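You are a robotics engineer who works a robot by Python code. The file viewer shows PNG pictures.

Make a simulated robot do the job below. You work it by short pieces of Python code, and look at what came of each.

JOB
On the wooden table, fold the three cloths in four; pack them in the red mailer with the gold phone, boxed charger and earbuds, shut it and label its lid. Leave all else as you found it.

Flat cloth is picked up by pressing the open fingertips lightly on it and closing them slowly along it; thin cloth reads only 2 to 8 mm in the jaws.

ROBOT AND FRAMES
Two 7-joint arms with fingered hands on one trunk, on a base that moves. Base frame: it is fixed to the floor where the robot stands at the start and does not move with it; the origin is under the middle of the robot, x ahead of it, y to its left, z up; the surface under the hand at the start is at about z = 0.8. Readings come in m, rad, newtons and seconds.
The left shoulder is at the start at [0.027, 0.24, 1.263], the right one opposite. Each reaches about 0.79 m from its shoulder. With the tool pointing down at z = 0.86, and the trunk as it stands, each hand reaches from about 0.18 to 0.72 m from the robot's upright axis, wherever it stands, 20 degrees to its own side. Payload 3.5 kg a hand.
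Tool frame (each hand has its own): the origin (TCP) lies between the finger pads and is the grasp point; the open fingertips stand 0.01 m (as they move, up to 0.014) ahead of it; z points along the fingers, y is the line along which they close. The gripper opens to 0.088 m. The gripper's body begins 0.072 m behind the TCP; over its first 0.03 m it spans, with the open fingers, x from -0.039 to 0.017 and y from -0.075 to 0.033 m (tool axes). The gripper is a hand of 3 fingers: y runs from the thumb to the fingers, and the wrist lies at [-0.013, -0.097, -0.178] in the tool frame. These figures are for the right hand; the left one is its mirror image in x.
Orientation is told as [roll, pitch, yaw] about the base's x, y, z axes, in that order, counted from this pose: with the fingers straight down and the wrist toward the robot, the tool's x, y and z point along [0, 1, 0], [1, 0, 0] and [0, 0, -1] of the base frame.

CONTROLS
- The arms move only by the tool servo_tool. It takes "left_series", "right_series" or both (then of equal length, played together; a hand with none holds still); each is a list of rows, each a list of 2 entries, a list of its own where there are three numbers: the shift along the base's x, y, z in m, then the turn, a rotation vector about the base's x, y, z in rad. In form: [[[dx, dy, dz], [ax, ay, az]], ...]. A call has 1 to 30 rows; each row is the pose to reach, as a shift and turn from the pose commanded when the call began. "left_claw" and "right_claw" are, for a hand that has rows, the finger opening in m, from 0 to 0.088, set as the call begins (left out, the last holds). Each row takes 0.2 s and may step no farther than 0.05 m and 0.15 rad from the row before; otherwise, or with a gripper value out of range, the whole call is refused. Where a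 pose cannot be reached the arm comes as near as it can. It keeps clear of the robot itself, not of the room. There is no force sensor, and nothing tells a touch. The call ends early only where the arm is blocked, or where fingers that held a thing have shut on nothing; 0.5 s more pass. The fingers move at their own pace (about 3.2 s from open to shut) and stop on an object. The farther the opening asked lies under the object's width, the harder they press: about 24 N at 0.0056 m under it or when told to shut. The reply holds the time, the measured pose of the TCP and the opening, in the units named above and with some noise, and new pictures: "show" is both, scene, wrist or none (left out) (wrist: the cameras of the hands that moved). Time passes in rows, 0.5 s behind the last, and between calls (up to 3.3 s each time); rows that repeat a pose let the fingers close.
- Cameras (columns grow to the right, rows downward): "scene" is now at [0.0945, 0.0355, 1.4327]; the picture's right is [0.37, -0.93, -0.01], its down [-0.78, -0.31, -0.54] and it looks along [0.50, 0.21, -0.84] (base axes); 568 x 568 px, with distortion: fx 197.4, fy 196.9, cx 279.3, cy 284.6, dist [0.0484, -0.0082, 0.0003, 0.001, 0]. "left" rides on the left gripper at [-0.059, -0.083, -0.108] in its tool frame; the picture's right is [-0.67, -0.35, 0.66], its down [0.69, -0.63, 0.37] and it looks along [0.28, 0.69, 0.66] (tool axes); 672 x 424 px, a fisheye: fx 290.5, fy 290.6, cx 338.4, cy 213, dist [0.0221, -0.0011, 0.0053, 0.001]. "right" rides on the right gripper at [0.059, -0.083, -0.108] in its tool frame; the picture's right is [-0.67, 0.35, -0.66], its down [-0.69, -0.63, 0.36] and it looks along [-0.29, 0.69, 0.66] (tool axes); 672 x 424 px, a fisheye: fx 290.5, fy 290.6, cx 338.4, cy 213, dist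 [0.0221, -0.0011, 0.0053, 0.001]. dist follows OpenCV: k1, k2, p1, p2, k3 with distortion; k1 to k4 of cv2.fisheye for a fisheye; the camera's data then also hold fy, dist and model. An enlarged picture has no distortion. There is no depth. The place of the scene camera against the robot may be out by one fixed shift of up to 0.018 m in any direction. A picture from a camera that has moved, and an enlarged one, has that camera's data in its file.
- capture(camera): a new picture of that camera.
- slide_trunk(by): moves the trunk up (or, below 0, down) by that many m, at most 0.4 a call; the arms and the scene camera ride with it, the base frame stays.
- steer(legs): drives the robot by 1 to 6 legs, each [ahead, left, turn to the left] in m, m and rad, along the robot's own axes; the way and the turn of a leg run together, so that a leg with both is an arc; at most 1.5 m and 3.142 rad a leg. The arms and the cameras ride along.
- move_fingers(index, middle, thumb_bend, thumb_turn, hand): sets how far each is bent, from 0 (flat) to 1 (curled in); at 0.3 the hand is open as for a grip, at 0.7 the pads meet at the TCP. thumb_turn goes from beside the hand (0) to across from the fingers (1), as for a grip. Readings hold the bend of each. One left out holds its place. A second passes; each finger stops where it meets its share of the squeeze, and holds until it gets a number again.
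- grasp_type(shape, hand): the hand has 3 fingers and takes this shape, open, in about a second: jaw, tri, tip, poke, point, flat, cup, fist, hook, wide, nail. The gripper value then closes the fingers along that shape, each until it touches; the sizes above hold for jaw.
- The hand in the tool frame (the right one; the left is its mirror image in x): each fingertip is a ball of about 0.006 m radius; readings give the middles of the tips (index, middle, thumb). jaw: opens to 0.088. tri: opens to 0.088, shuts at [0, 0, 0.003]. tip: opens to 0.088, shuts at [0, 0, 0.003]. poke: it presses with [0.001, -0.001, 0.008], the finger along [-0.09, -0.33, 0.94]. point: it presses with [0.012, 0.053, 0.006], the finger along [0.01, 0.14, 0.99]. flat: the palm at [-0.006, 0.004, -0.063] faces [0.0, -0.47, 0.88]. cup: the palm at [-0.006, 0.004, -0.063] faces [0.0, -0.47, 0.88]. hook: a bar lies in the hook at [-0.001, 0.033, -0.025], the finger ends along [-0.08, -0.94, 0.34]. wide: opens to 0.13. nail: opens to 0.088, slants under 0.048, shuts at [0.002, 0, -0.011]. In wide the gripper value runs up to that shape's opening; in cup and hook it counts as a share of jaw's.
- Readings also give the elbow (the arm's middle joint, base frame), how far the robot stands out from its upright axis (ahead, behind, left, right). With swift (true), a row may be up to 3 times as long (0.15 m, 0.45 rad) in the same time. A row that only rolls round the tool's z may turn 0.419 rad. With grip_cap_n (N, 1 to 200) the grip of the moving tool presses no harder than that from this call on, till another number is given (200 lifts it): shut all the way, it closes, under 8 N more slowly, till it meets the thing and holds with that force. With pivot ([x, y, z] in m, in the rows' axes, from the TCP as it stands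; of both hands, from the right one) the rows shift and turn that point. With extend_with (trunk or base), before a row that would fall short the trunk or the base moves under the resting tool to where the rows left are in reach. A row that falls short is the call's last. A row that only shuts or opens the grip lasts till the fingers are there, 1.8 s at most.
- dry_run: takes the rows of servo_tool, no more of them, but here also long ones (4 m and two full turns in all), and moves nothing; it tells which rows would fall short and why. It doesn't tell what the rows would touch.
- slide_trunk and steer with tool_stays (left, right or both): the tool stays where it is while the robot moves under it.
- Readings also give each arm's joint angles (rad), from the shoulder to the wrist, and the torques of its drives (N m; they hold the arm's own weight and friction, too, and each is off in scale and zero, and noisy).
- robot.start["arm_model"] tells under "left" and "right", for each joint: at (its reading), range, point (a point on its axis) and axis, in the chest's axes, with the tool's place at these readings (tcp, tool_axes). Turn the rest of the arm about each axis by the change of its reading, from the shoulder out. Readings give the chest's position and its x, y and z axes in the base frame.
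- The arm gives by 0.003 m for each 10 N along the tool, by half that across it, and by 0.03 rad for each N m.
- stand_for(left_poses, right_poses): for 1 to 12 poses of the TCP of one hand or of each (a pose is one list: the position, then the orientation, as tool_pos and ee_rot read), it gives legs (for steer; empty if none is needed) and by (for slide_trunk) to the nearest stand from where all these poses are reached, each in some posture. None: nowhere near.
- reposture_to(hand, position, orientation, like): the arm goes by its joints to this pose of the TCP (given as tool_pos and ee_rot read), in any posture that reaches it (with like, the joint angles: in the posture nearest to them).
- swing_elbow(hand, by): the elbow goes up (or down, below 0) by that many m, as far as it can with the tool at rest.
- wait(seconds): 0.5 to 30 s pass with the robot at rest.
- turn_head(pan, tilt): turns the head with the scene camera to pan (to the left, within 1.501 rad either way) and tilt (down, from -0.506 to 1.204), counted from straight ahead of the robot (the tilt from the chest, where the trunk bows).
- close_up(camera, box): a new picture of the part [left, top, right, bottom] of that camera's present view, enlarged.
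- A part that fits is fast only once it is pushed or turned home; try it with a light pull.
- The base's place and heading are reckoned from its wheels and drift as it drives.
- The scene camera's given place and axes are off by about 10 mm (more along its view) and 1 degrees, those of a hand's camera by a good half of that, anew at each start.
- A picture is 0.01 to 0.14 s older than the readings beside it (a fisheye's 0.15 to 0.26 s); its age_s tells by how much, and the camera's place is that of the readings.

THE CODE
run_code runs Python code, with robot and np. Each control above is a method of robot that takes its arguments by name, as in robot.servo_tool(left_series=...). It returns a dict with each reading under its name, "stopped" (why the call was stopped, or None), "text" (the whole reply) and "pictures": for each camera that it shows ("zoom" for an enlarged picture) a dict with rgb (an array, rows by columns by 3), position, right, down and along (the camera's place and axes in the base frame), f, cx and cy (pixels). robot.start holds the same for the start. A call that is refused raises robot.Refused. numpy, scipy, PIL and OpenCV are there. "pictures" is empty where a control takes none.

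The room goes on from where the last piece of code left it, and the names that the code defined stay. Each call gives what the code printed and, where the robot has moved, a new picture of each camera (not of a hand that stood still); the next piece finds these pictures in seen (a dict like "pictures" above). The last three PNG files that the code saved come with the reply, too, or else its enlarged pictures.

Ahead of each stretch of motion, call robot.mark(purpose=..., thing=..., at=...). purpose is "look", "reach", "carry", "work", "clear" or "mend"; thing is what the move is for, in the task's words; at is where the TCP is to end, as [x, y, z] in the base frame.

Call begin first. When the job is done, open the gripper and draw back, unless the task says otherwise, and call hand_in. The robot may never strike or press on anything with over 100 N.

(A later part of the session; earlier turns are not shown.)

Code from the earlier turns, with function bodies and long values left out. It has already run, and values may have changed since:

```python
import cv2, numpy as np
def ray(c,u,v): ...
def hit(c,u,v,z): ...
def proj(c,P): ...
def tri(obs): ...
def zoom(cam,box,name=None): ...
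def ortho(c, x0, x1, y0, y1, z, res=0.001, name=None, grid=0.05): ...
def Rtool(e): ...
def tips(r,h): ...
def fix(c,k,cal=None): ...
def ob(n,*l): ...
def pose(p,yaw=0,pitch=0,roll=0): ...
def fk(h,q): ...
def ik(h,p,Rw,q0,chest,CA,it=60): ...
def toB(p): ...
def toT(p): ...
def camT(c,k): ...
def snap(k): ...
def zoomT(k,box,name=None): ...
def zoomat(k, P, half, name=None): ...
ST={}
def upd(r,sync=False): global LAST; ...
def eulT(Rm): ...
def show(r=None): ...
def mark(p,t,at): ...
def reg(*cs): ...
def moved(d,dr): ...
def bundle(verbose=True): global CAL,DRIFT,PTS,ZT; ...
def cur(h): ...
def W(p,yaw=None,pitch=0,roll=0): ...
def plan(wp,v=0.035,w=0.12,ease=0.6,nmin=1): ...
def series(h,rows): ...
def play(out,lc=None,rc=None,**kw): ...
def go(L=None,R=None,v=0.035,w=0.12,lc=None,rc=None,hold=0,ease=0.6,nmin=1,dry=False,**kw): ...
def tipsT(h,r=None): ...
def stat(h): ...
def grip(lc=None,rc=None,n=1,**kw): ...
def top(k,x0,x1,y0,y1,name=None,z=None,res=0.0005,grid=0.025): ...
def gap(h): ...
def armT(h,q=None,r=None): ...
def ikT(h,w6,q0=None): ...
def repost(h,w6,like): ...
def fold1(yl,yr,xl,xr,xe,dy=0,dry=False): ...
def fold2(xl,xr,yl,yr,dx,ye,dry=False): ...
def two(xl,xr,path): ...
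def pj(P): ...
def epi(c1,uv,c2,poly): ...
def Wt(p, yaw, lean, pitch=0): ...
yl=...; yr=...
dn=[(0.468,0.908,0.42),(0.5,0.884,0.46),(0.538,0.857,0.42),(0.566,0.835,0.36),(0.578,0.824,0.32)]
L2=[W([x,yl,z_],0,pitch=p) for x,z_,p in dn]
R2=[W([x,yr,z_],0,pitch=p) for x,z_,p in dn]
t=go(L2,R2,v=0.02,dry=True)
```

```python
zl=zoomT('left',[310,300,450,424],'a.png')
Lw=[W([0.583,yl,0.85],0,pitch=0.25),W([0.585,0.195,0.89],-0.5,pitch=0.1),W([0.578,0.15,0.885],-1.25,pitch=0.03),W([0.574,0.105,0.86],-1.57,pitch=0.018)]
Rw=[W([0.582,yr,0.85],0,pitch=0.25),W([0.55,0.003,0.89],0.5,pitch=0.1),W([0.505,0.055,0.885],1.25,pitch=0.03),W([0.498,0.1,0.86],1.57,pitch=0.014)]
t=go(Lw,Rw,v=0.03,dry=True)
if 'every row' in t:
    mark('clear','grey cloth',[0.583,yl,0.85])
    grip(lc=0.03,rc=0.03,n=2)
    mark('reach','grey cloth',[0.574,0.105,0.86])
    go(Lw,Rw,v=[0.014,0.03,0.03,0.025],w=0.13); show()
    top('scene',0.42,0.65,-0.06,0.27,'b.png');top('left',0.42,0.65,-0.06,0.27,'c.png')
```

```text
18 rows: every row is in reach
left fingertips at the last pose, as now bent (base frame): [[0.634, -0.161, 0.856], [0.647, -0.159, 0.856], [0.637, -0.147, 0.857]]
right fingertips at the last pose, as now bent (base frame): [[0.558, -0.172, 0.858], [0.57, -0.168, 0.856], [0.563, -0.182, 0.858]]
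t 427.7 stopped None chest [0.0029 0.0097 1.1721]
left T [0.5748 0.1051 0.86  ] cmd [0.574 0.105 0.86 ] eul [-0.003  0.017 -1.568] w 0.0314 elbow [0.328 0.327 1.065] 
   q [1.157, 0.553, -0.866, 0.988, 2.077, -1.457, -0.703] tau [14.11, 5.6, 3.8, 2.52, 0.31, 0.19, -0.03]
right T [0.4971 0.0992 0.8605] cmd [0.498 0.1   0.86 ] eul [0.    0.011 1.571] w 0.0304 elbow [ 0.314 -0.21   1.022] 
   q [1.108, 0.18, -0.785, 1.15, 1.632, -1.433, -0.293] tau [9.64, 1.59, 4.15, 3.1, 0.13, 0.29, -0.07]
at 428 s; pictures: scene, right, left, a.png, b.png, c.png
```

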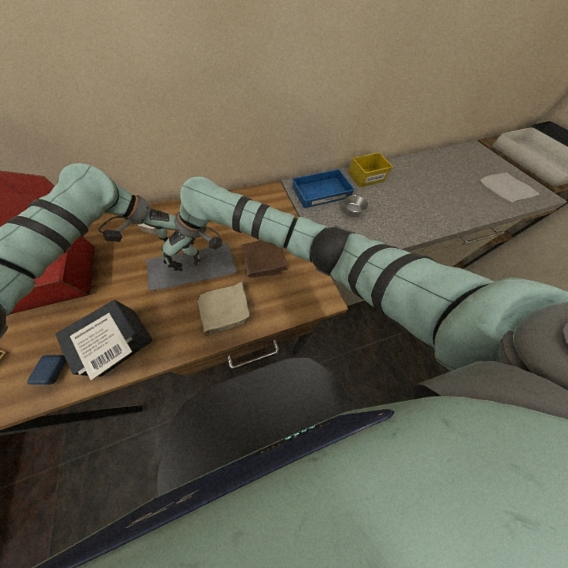

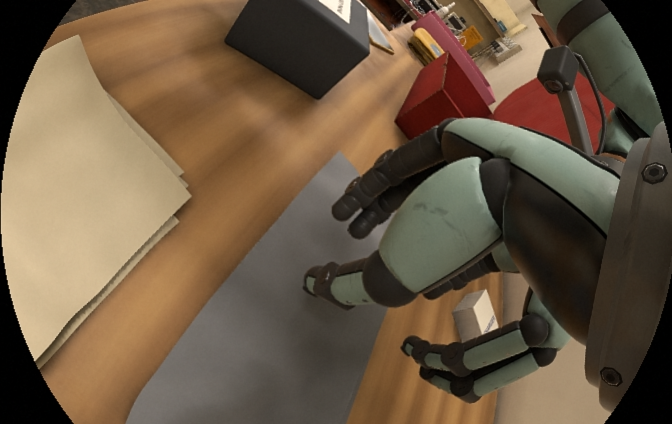

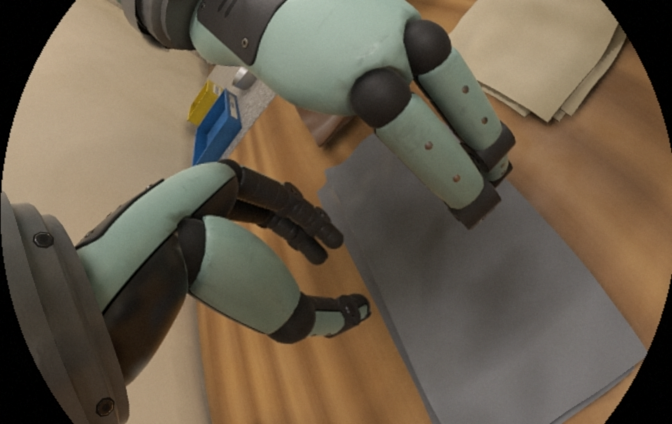

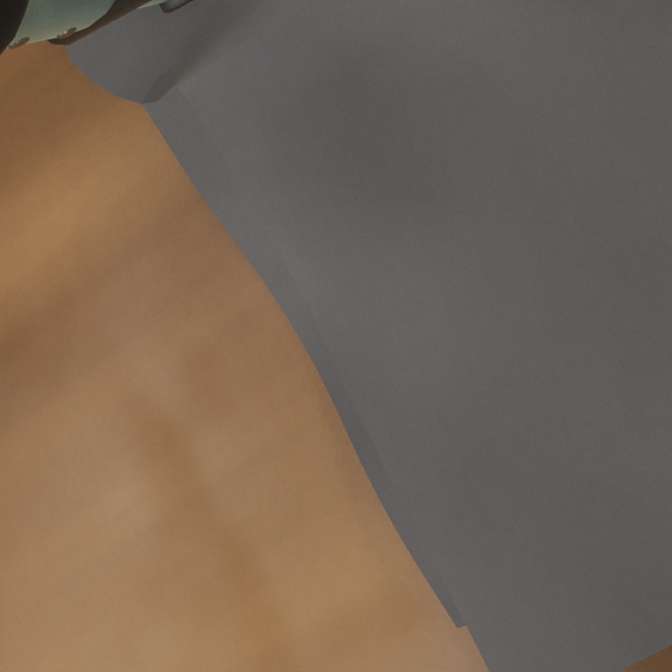

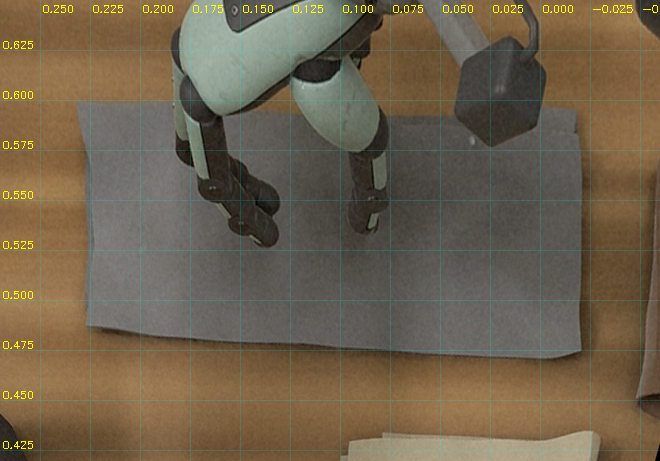

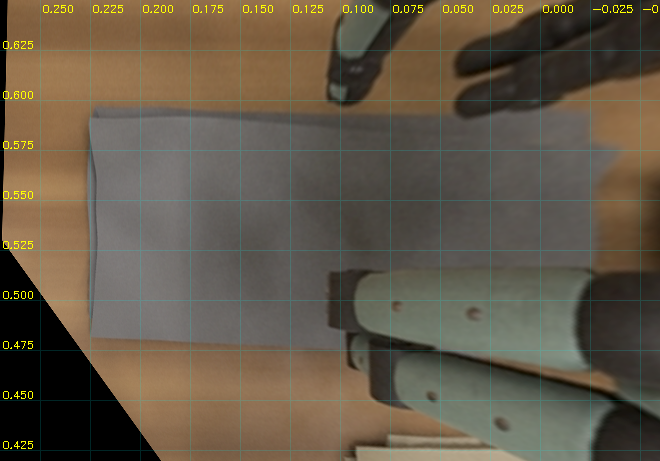

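```python
xl,xr=0.574,0.499
mark('reach','grey cloth',[xl,0.104,0.808])
go([W([xl,0.104,0.828],-1.57,pitch=0.018),W([xl,0.104,0.8083],-1.57,pitch=0.018)],[W([xr,0.101,0.828],1.57,pitch=0.014),W([xr,0.101,0.8083],1.57,pitch=0.014)],v=[0.014,0.008],lc=0.05,rc=0.05,hold=1)
grip(lc=0,rc=0,n=2,grip_cap_n=12); print(gap('left'),gap('right'))
def two2(path): 
    return [W([xl+dx,y+0.00125,z_],-1.57,pitch=p) for y,z_,p,dx in path],[W([xr+dx,y-0.00125,z_],1.57,pitch=-p) for y,z_,p,dx in path]
up=[(0.104,0.87,0,0),(0.16,0.93,0.28,-0.01),(0.222,0.94,0.52,-0.018)]
dn=[(0.218,0.909,0.56,-0.018),(0.18,0.896,0.58,-0.018),(0.14,0.885,0.58,-0.018),(0.103,0.863,0.58,-0.018),(0.076,0.84,0.56,-0.018),(0.066,0.832,0.55,-0.018)]
L1,R1=two2(up);L2,R2=two2(dn)
t=go(L1+L2,R1+R2,v=0.022,dry=True)
if 'every row' in t and min(gap('left'),gap('right'))>0.008:
    mark('work','grey cloth',[xl-0.018,0.067,0.832])
    go(L1,R1,v=0.022,w=0.1,hold=1); print(gap('left'),gap('right')); show()
    zs=zoomat('scene',[0.51,0.22,0.87],0.13,'a.png')
```

```text
0.0128 0.0136
22 rows: every row is in reach
left fingertips at the last pose, as now bent (base frame): [[0.614, -0.195, 0.829], [0.633, -0.19, 0.832], [0.621, -0.183, 0.838]]
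right fingertips at the last pose, as now bent (base frame): [[0.543, -0.201, 0.832], [0.558, -0.2, 0.832], [0.549, -0.212, 0.826]]
0.0114 0.0131
t 435.8 stopped None chest [0.0027 0.0102 1.1718]
left T [0.5564 0.2236 0.9402] cmd [0.556  0.2233 0.94  ] eul [-0.002  0.517 -1.568] w 0.0 elbow [0.328 0.381 1.145] 
   q [1.351, 0.829, -1.08, 1.272, 2.1, -1.822, -0.297] tau [14.47, 5.58, 4.98, 0.34, 0.03, -0.05, -0.14]
right T [0.4808 0.2199 0.9398] cmd [0.481  0.2208 0.94  ] eul [ 0.002 -0.52   1.567] w 0.0016 elbow [ 0.293 -0.158  1.003] 
   q [1.054, -0.026, -0.586, 1.112, 1.674, -1.114, -0.585] tau [9.1, -0.61, 3.12, 3.83, 0.33, 0.31, -0.15]
at 436 s; pictures: scene, right, left, a.png
```

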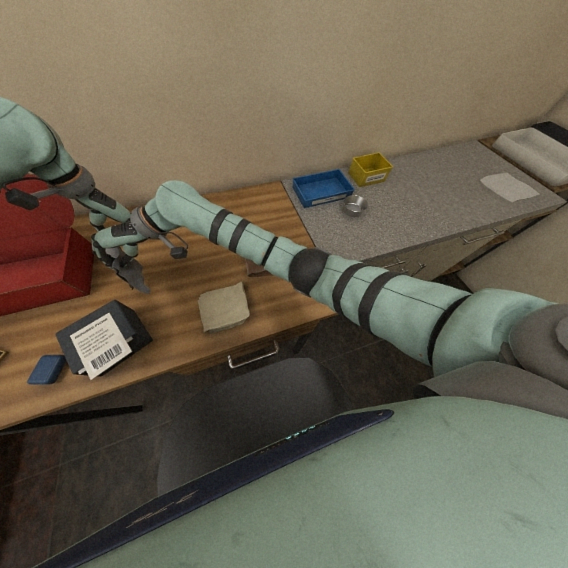

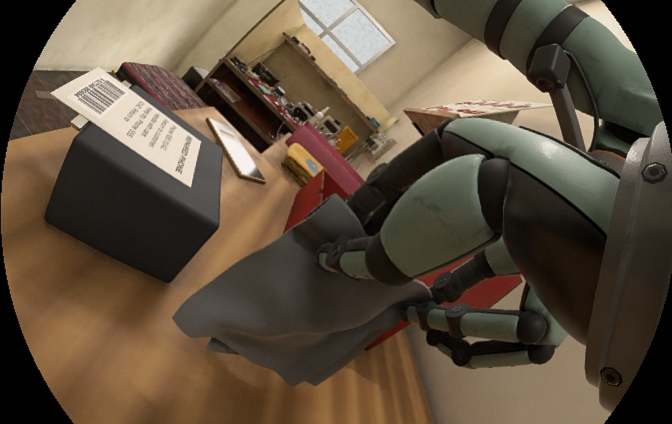

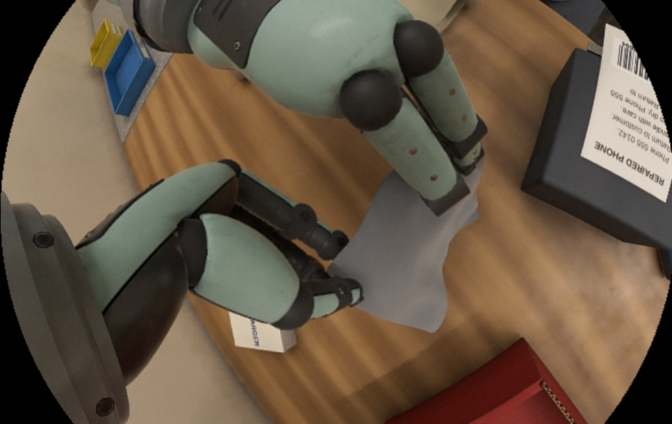

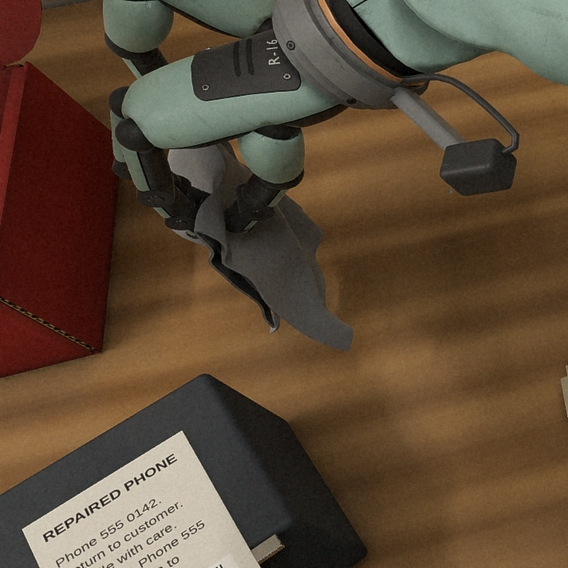

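```python
cr=snap('right');cl=snap('left')
print(tri([(zs,351,347),(cr,173,318)])); print(tri([(zs,322,238),(cr,293,386)])); print(tri([(zs,274,331),(cr,207,350),(cl,478,216)])); print(tri([(cr,315,386),(cl,434,331)]))
zr=zoomT('right',[160,200,420,424],'a.png')
```

```text
(array([0.4473, 0.2044, 0.8472]), [0.000545741998270886, 0.0005457419982708447])
(array([0.5488, 0.2283, 0.8281]), [0.0022309121402962193, 0.0022309121402964067])
(array([0.4879, 0.2516, 0.8078]), [0.01496372854145064, 0.016328666412103524, 0.005886892837177007])
(array([0.6094, 0.3055, 0.7728]), [0.0207486687420101, 0.02074866874201013])
at 436 s; pictures: a.png
```

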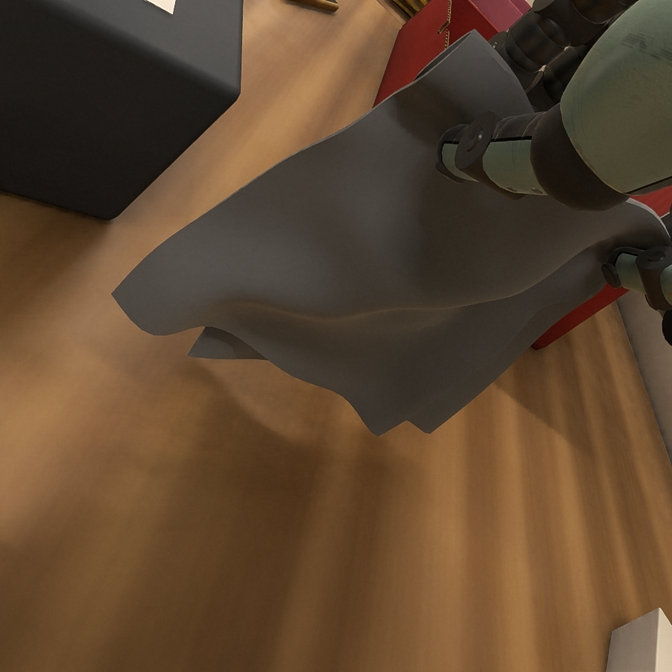

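```python
go(L2,R2,v=0.018); print(gap('left'),gap('right')); show()
zs=zoomat('scene',[0.51,0.13,0.81],0.1,'a.png')
top('left',0.42,0.62,0.02,0.24,'b.png',res=0.0004)
```

```text
0.0074 0.0128
t 439.2 stopped None chest [0.0025 0.0084 1.1724]
left T [0.5564 0.0658 0.8321] cmd [0.556  0.0673 0.832 ] eul [ 0.002  0.553 -1.566] w 0.0 elbow [0.348 0.236 1.088] 
   q [1.347, 0.309, -1.168, 0.857, 1.815, -1.616, -0.304] tau [14.83, 5.2, 3.45, 1.05, -0.27, -0.05, -0.18]
right T [0.4809 0.0631 0.8322] cmd [0.481  0.0648 0.832 ] eul [ 0.003 -0.555  1.567] w 0.0016 elbow [ 0.245 -0.262  0.943] 
   q [0.733, 0.243, -0.529, 1.229, 1.951, -1.227, -0.925] tau [8.06, 1.14, 2.39, 3.77, 0.33, 0.09, 0.08]
at 439 s; pictures: scene, right, left, a.png, b.png
```

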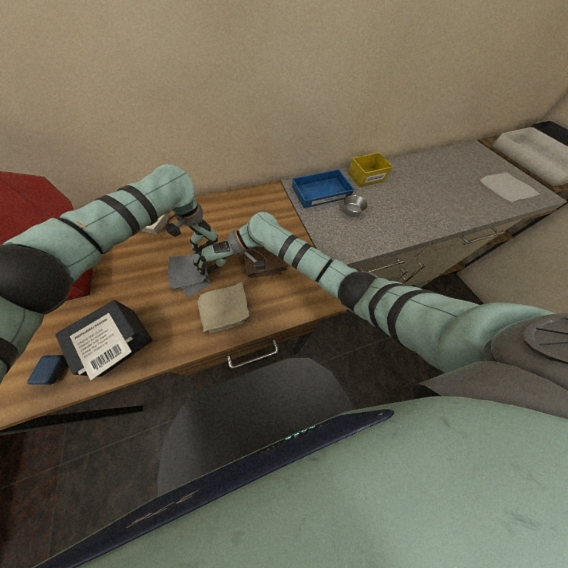

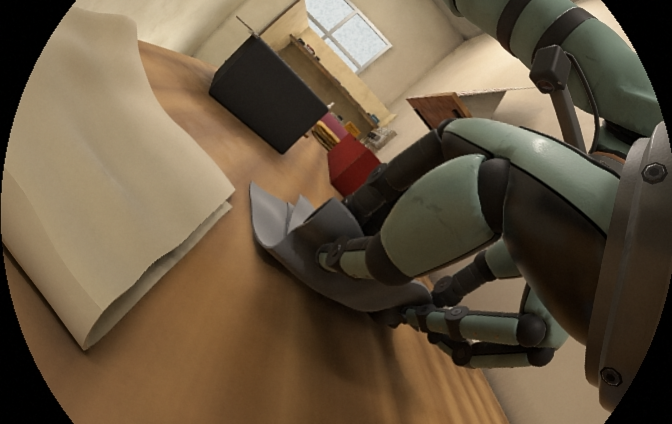

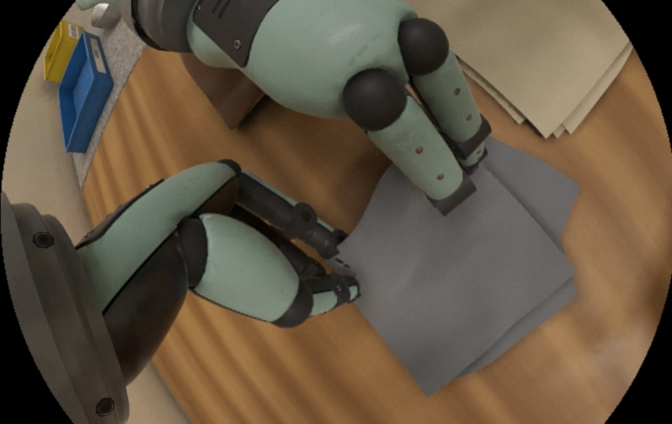

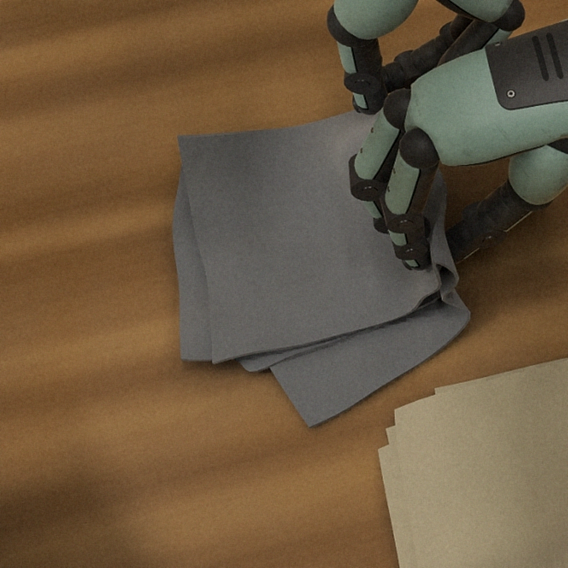

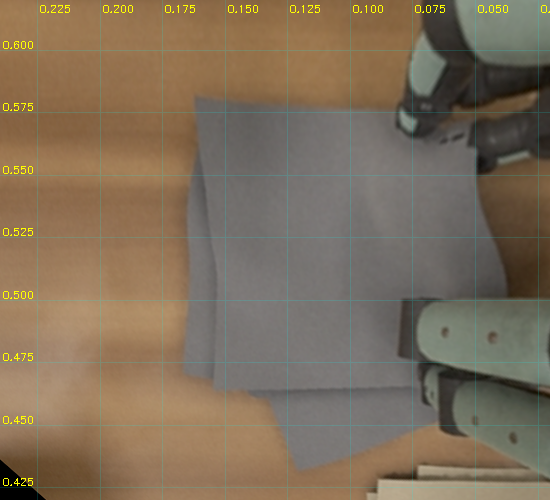

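```python
L3,R3=two2([(0.05,0.826,0.6,-0.012),(0.035,0.818,0.62,-0.006)])
for w_ in L3: w_[4]-=0.15
t=go(L3,R3,v=0.01,dry=True)
if 'every row' in t:
    go(L3,R3,v=0.01); print(gap('left'),gap('right'))
zs=zoomat('scene',[0.51,0.1,0.81],0.1,'a.png')
top('left',0.42,0.62,-0.01,0.21,'b.png',res=0.0004)
zr=zoomT('right',[220,150,420,350],'c.png')
```

```text
5 rows: every row is in reach
left fingertips at the last pose, as now bent (base frame): [[0.628, -0.226, 0.815], [0.646, -0.219, 0.82], [0.637, -0.216, 0.821]]
right fingertips at the last pose, as now bent (base frame): [[0.558, -0.23, 0.818], [0.572, -0.23, 0.818], [0.564, -0.241, 0.812]]
0.007 0.0128
at 441 s; pictures: scene, right, left, a.png, b.png, c.png
```

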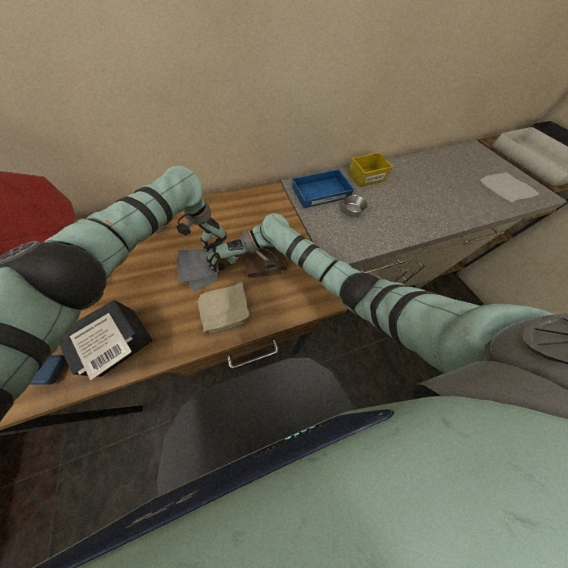

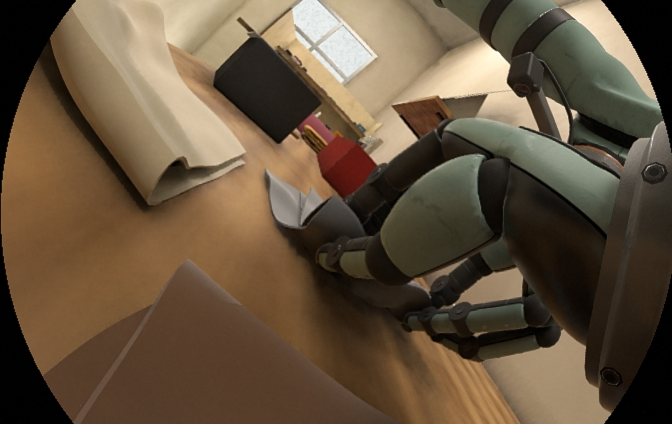

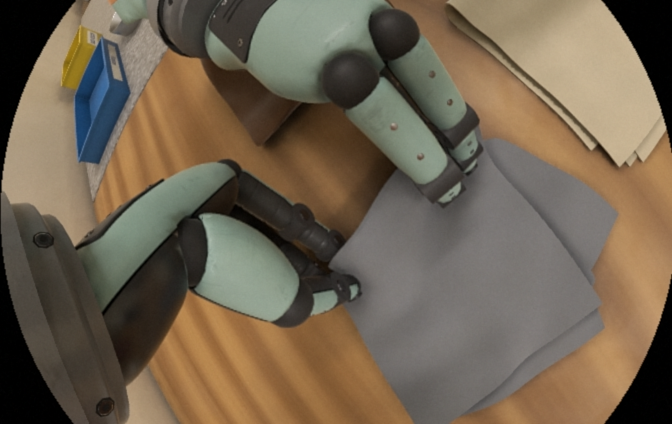

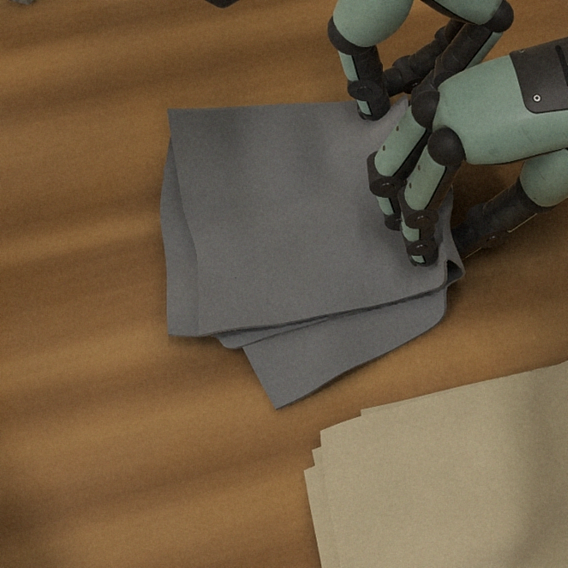

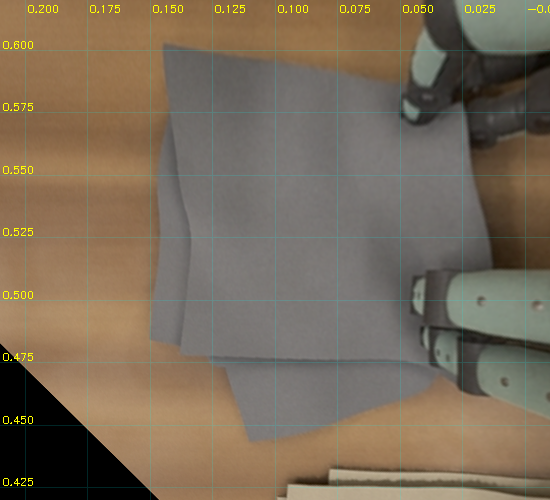

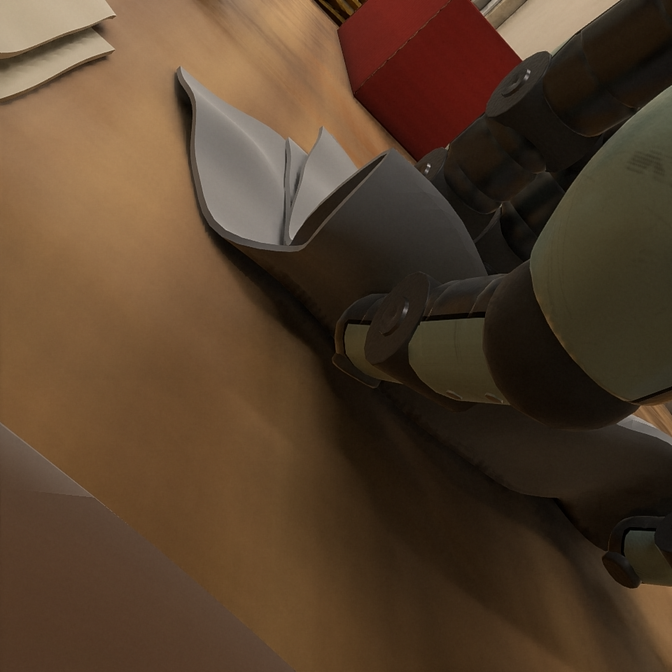

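```python
mark('work','grey cloth',[0.463,0.122,0.8085])
p0=ST['left'][0]
Lw=[W(p0+[0.004,-0.002,0.022],-1.57,pitch=0.4),W([0.565,0.07,0.875],-1.45,pitch=0.2),W([0.51,0.135,0.87],-0.95,pitch=-0.05),W([0.458,0.105,0.84],-0.6,pitch=-0.2),W([0.455,0.098,0.8085],-0.6,pitch=-0.2)]
L2=[W([0.464,0.123,0.8085],-0.6,pitch=-0.2)]
t=go(Lw+L2,v=0.02,dry=True)
if 'every row' in t:
    grip(lc=0.022,n=1)
    go(Lw[:2],v=[0.012,0.02])
    go(Lw[2:],v=[0.025,0.02,0.01],lc=0.0,hold=1)
    zs=zoomat('scene',[0.51,0.1,0.81],0.1,'a.png'); zl=zoomT('left',[260,160,480,380],'b.png')
```

```text
19 rows: every row is in reach
left fingertips at the last pose, as now bent (base frame): [[0.525, -0.158, 0.805], [0.525, -0.138, 0.806], [0.517, -0.145, 0.805]]
at 448 s; pictures: scene, left, a.png, b.png
```

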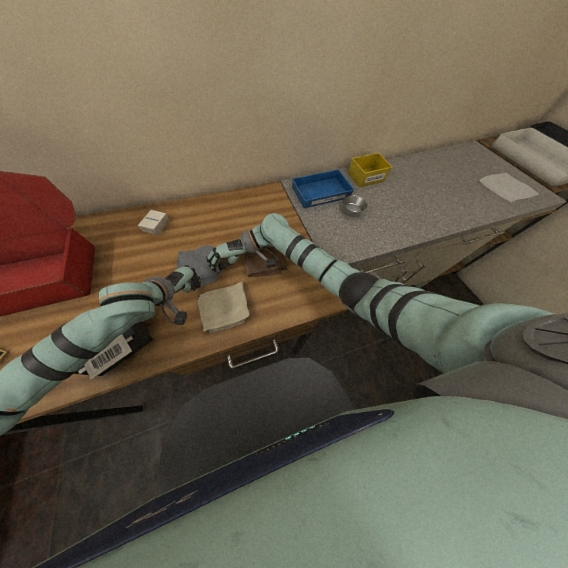

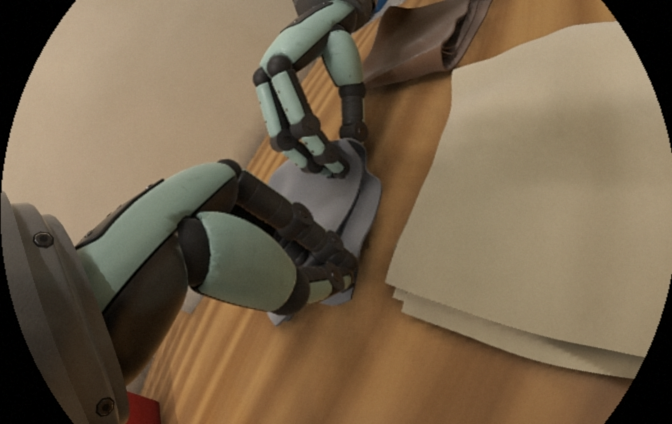

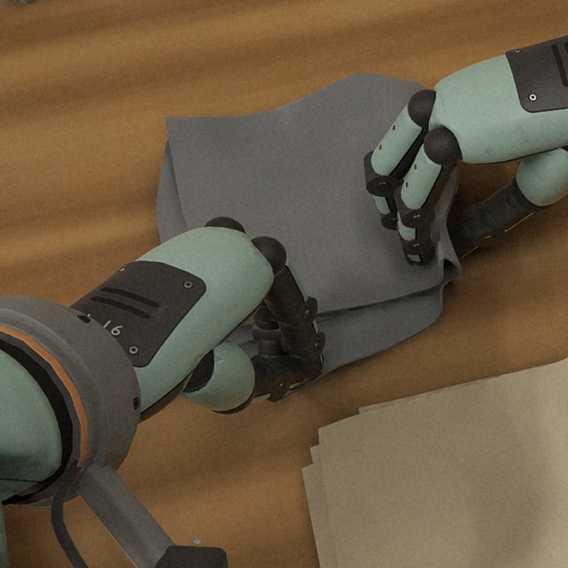

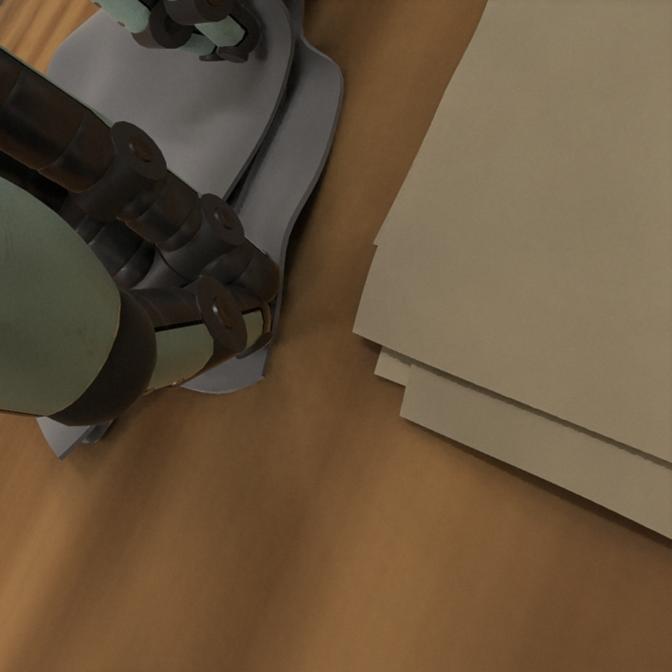

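```python
go([W([0.469,0.119,0.8085],-0.6,pitch=-0.2)],v=0.007,hold=1)
zs=zoomat('scene',[0.51,0.1,0.81],0.1,'a.png')
mark('clear','grey cloth',[0.47,0.0,0.88])
grip(rc=0.026,n=2)
pr=ST['right'][0]
go([W([0.469,0.119,0.8085],-0.6,pitch=-0.2),W([0.462,0.122,0.84],-0.6,pitch=-0.15),W([0.44,0.12,0.89],-0.4,pitch=-0.05)],[W(pr+[0,-0.016,0.014],1.57,pitch=-0.58),W(pr+[0,-0.04,0.045],1.57,pitch=-0.4),W(pr+[-0.01,-0.1,0.08],1.45,pitch=-0.15)],v=[0.01,0.02,0.03])
top('scene',0.28,0.65,-0.22,0.22,'b.png'); zl=zoomat('left',[0.53,0.09,0.81],0.075,'c.png')
```

```text
at 453 s; pictures: scene, right, left, a.png, b.png, c.png
```

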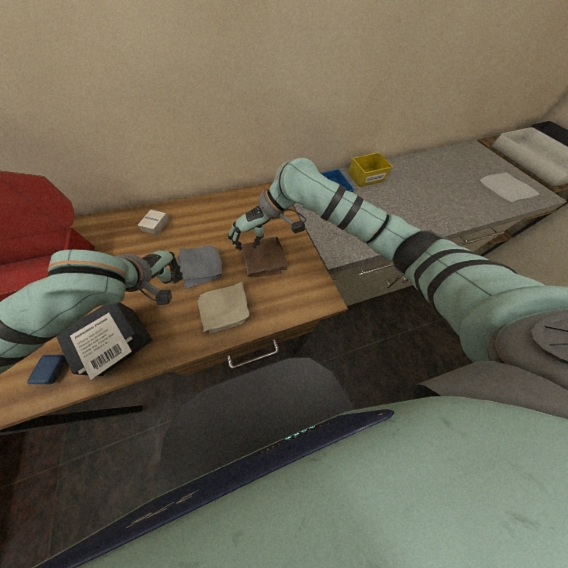

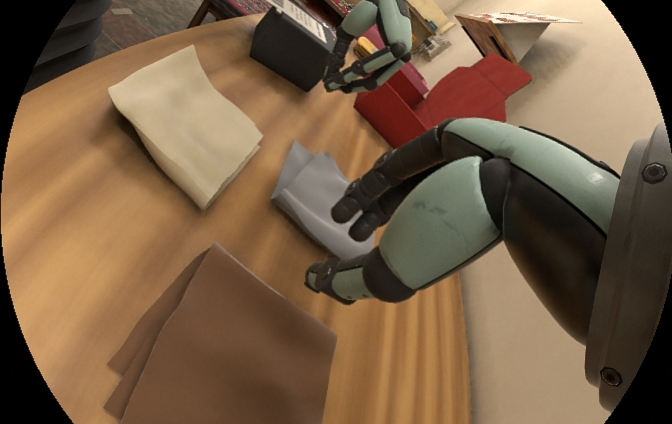

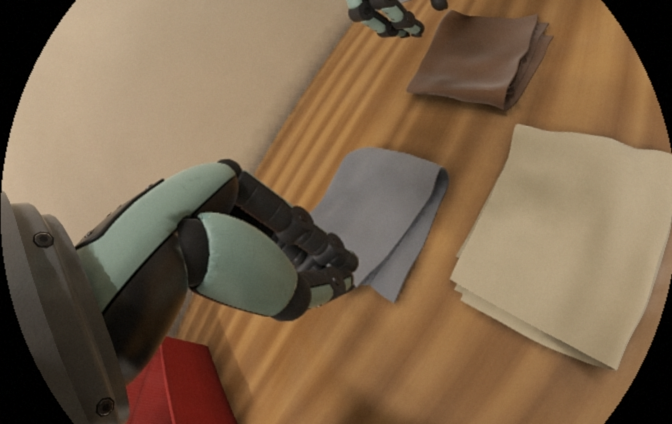

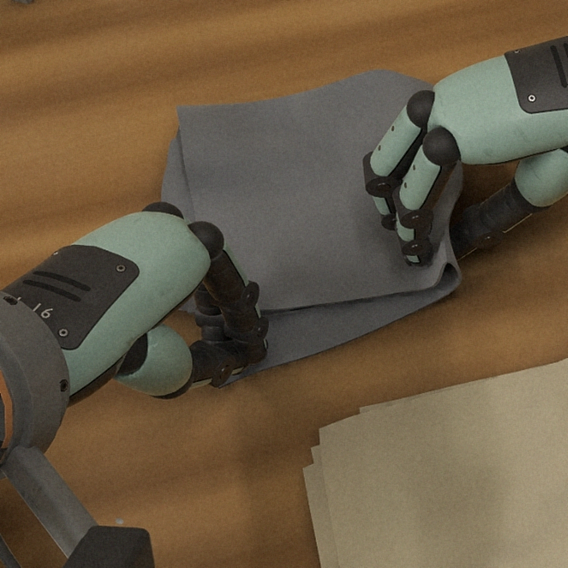

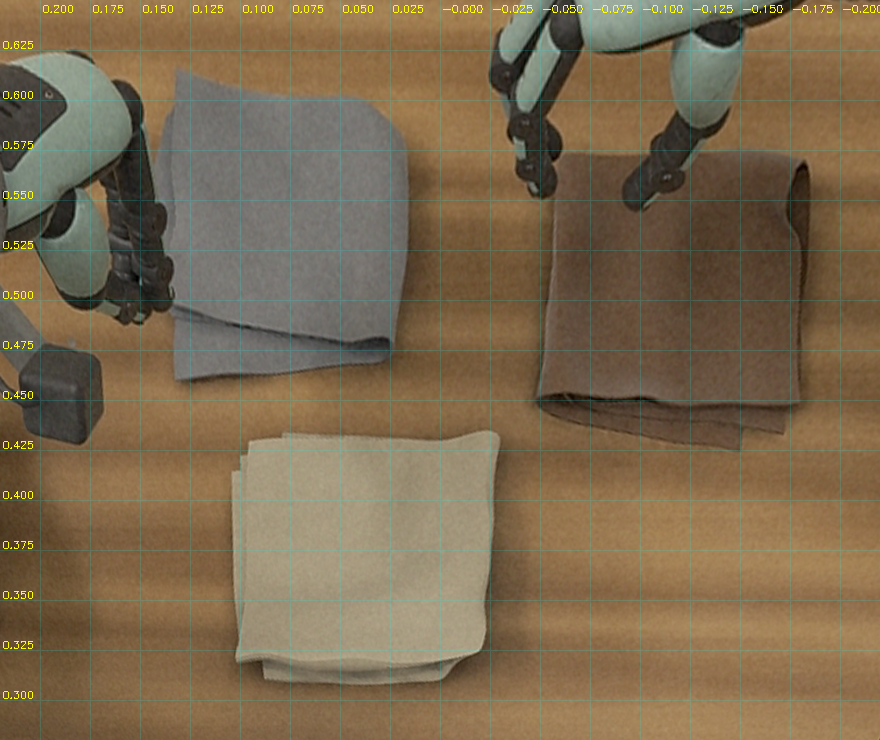

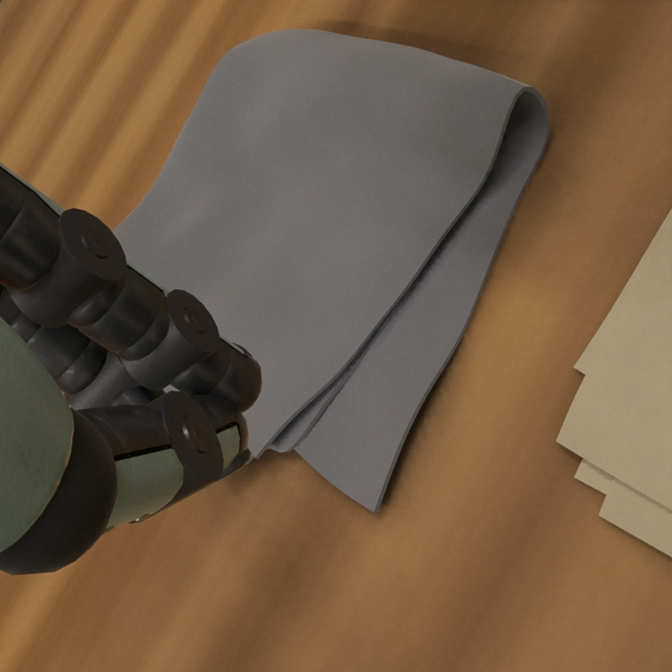

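```python
mark('look','red mailer',ST['left'][0])
upd(robot.turn_head(pan=0.4,tilt=0.85)); show()
zs=zoomat('scene',[0.63,0.52,0.88],0.2,'a.png')
zr=zoomT('right',[340,40,550,160],'b.png')
```

```text
t 454.9 stopped None chest [0.0018 0.0092 1.172 ]
left T [0.44   0.1197 0.8898] cmd [0.44 0.12 0.89] eul [-0.    -0.049 -0.403] w 0.0 elbow [0.232 0.432 1.013] 
   q [0.735, 0.838, -0.808, 2.194, 1.012, -1.587, 1.319] tau [8.82, 4.69, 4.23, 2.73, -0.18, 0.03, -0.08]
right T [ 0.4828 -0.0666  0.8982] cmd [ 0.483  -0.0663  0.898 ] eul [ 0.004 -0.152  1.447] w 0.0272 elbow [ 0.262 -0.372  1.009] 
   q [0.834, 0.672, -0.62, 1.646, 1.864, -1.396, -0.302] tau [8.5, 4.64, 5.21, 2.52, 0.23, 0.33, -0.05]
at 455 s; pictures: scene, a.png, b.png
```

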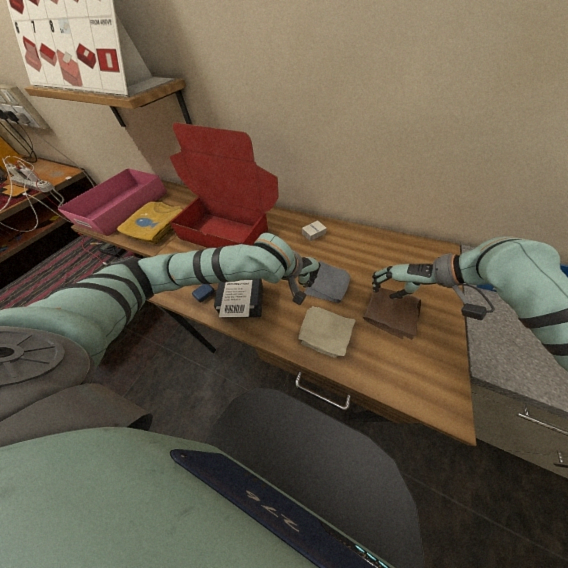

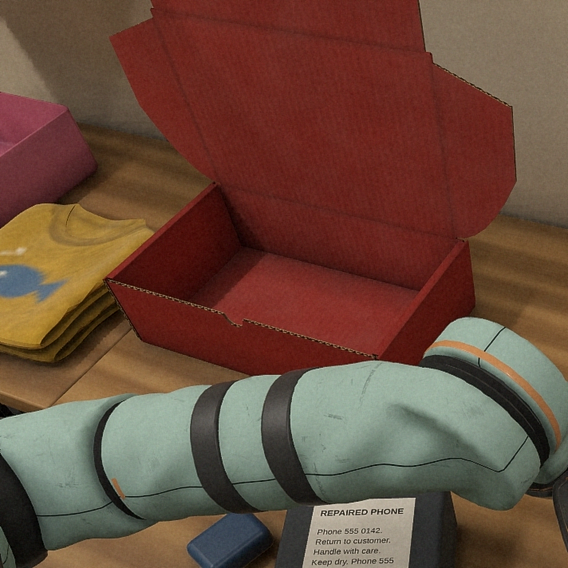

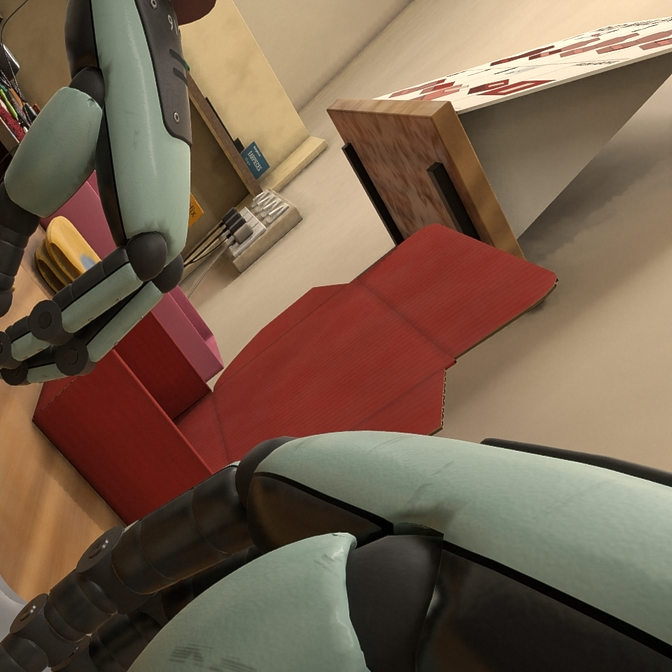

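```python
for n,uv,z_ in (('floor back left',(243,246),0.804),('floor back right',(418,291),0.804),('top front left',(105,281),0.885),('top front right',(380,360),0.885),('top back left',(216,183),0.885),('top back right',(467,240),0.885),('bottom back right',(475,308),0.801),('bottom front left',(141,341),0.801)):
    print(n,np.round(hit(zs,*uv,z_),3))
print(tri([(zs,514,107),(zr,443,430)]),tri([(zs,432,54),(zr,446,368)]),tri([(zs,109,37),(zr,315,287)]))
```

```text
floor back left [0.692 0.67  0.804]
floor back right [0.692 0.438 0.804]
top front left [0.515 0.669 0.885]
top front right [0.516 0.366 0.885]
top back left [0.689 0.668 0.885]
top back right [0.69  0.369 0.885]
bottom back right [0.692 0.37  0.801]
bottom front left [0.521 0.68  0.801]
(array([0.6969, 0.3143, 1.0165]), [0.0009561745333240154, 0.000956174533324185]) (array([0.6991, 0.3873, 1.0435]), [0.0034834101987569186, 0.003483410198756931]) (array([0.6971, 0.7404, 1.0156]), [0.000573437201760353, 0.0005734372017604934])
at 455 s; pictures: none, as the robot has not moved
```

```python
mark('reach','grey cloth',[0.537,0.078,0.810])
Lw=[W([0.5,0.095,0.885],-1.15,pitch=0),W([0.535,0.079,0.85],-1.55,pitch=0.018),W([0.537,0.078,0.826],-1.57,pitch=0.018),W([0.537,0.078,0.810],-1.57,pitch=0.018)]
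Rw=[W([0.45,-0.16,0.92],1.0,pitch=-0.1),W([0.42,-0.24,0.94],0.7),W([0.41,-0.27,0.945],0.6),W([0.405,-0.28,0.945],0.55)]
t=go(Lw,Rw,v=0.03,dry=True)
if 'every row' in t:
    go(Lw,Rw,v=[0.035,0.03,0.025,0.008],lc=0.05,hold=1)
    grip(lc=0,n=2,grip_cap_n=12); print(gap('left'))
    mark('carry','grey cloth',[0.612,0.465,0.812])
    go([W([0.537,0.078,0.855],-1.57,pitch=0.018)],v=0.012,hold=1); print(gap('left'))
    zs=zoomat('scene',[0.537,0.078,0.83],0.08,'a.png'); zr=zoomat('right',[0.537,0.078,0.83],0.08,'b.png')
```

```text
15 rows: every row is in reach
left fingertips at the last pose, as now bent (base frame): [[0.598, -0.19, 0.807], [0.612, -0.187, 0.807], [0.603, -0.182, 0.808]]
right fingertips at the last pose, as now bent (base frame): [[0.519, -0.541, 0.942], [0.528, -0.553, 0.942], [0.491, -0.569, 0.942]]
0.0155
0.014
at 464 s; pictures: scene, right, left, a.png, b.png
```

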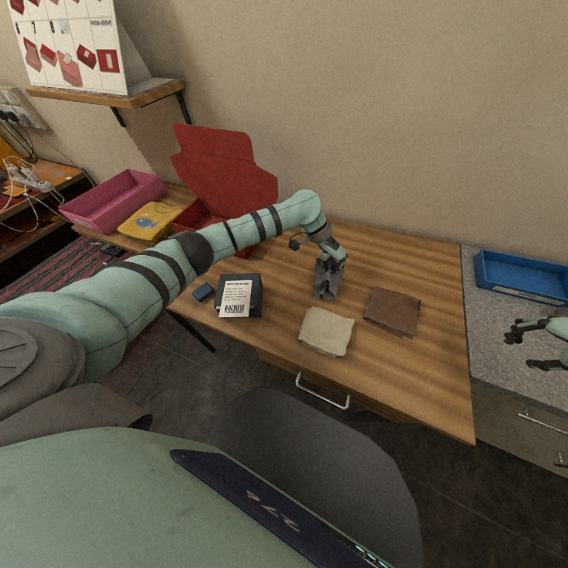

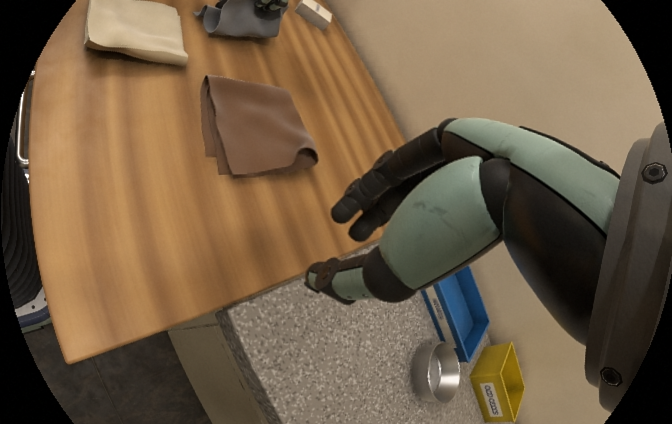

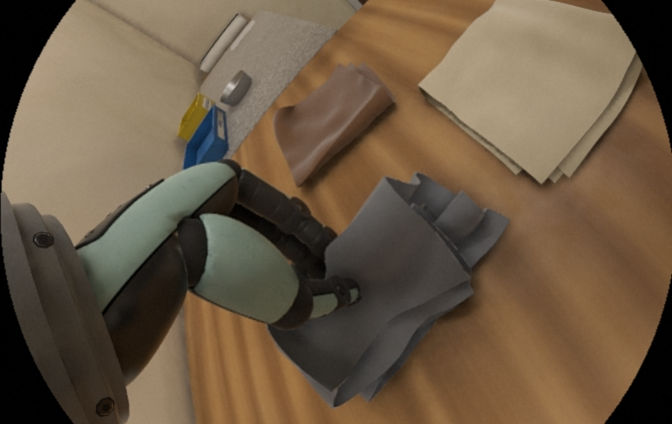

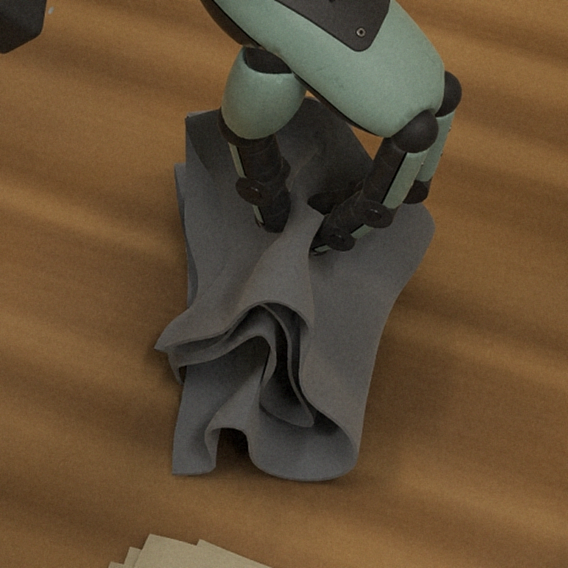

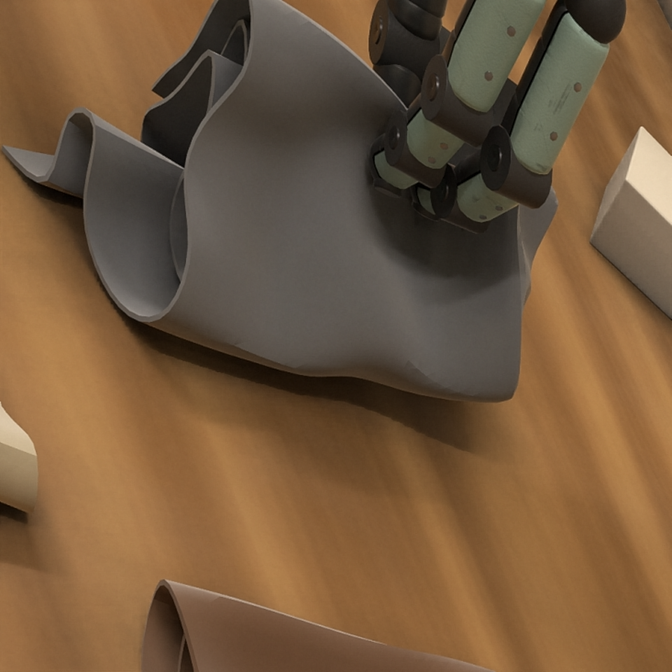

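```python
zl0=zoomT('left',[360,160,520,320]); print('before',tri([(zs,173,474),(zr,2,149)]),tri([(zs,225,425),(zr,82,112)]))
go([W([0.537,0.078,0.87],-1.57,pitch=0.018)],v=0.01,hold=1); print(gap('left'))
zs=zoomat('scene',[0.537,0.078,0.83],0.08,'a.png'); zr=zoomat('right',[0.53,0.078,0.83],0.09,'b.png')
```

```text
before (array([0.4559, 0.0955, 0.8007]), [0.00017331952397602146, 0.00017331952397595639]) (array([0.4657, 0.0828, 0.8255]), [0.00025394491303167124, 0.00025394491303164154])
0.014
at 466 s; pictures: scene, left, a.png, b.png
```

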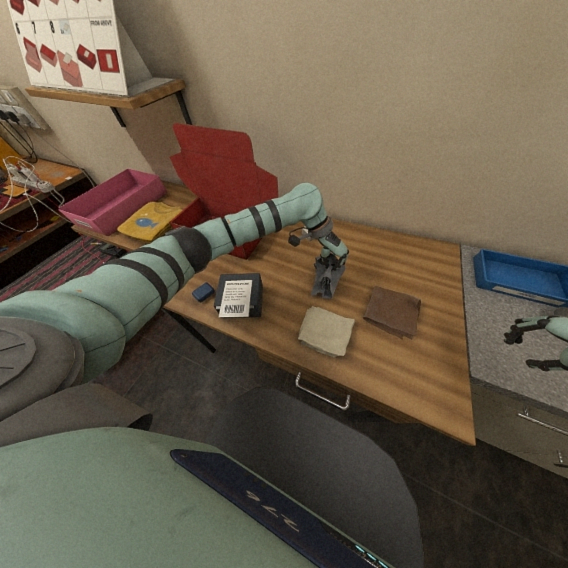

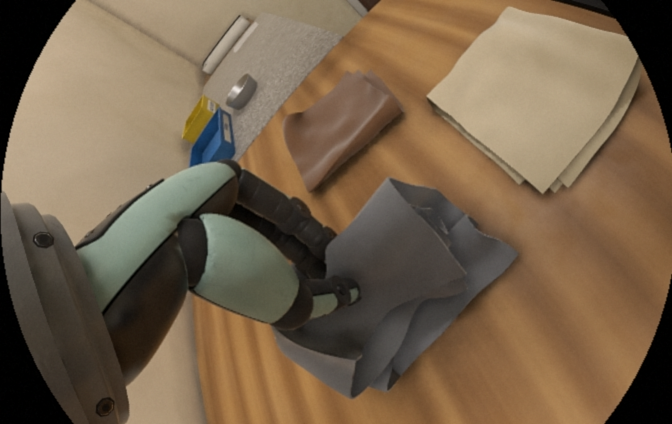

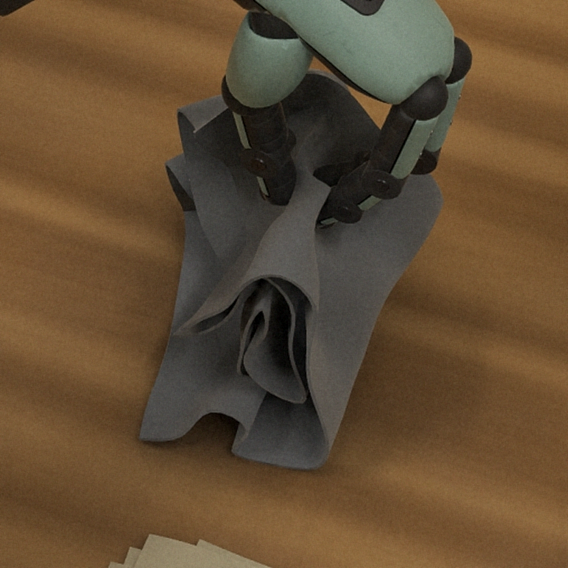

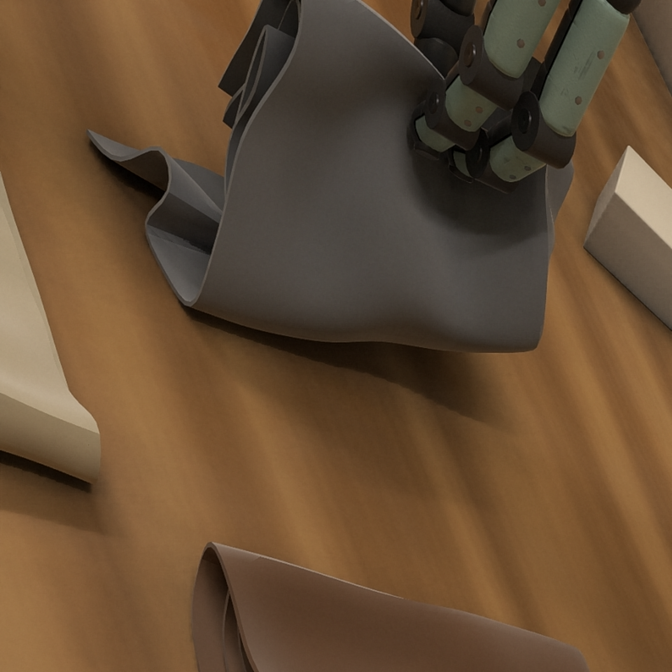

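```python
mark('mend','grey cloth',[0.537,0.078,0.811])
go([W([0.537,0.078,0.811],-1.57,pitch=0.018)],v=0.012,hold=1)
zs=zoomat('scene',[0.537,0.078,0.82],0.08,'a.png')
grip(lc=0.056,n=3)
zs=zoomat('scene',[0.537,0.078,0.82],0.08,'b.png'); top('left',0.43,0.63,-0.02,0.18,'c.png',res=0.0004,z=0.806)
```

```text
at 469 s; pictures: scene, left, a.png, b.png, c.png
```

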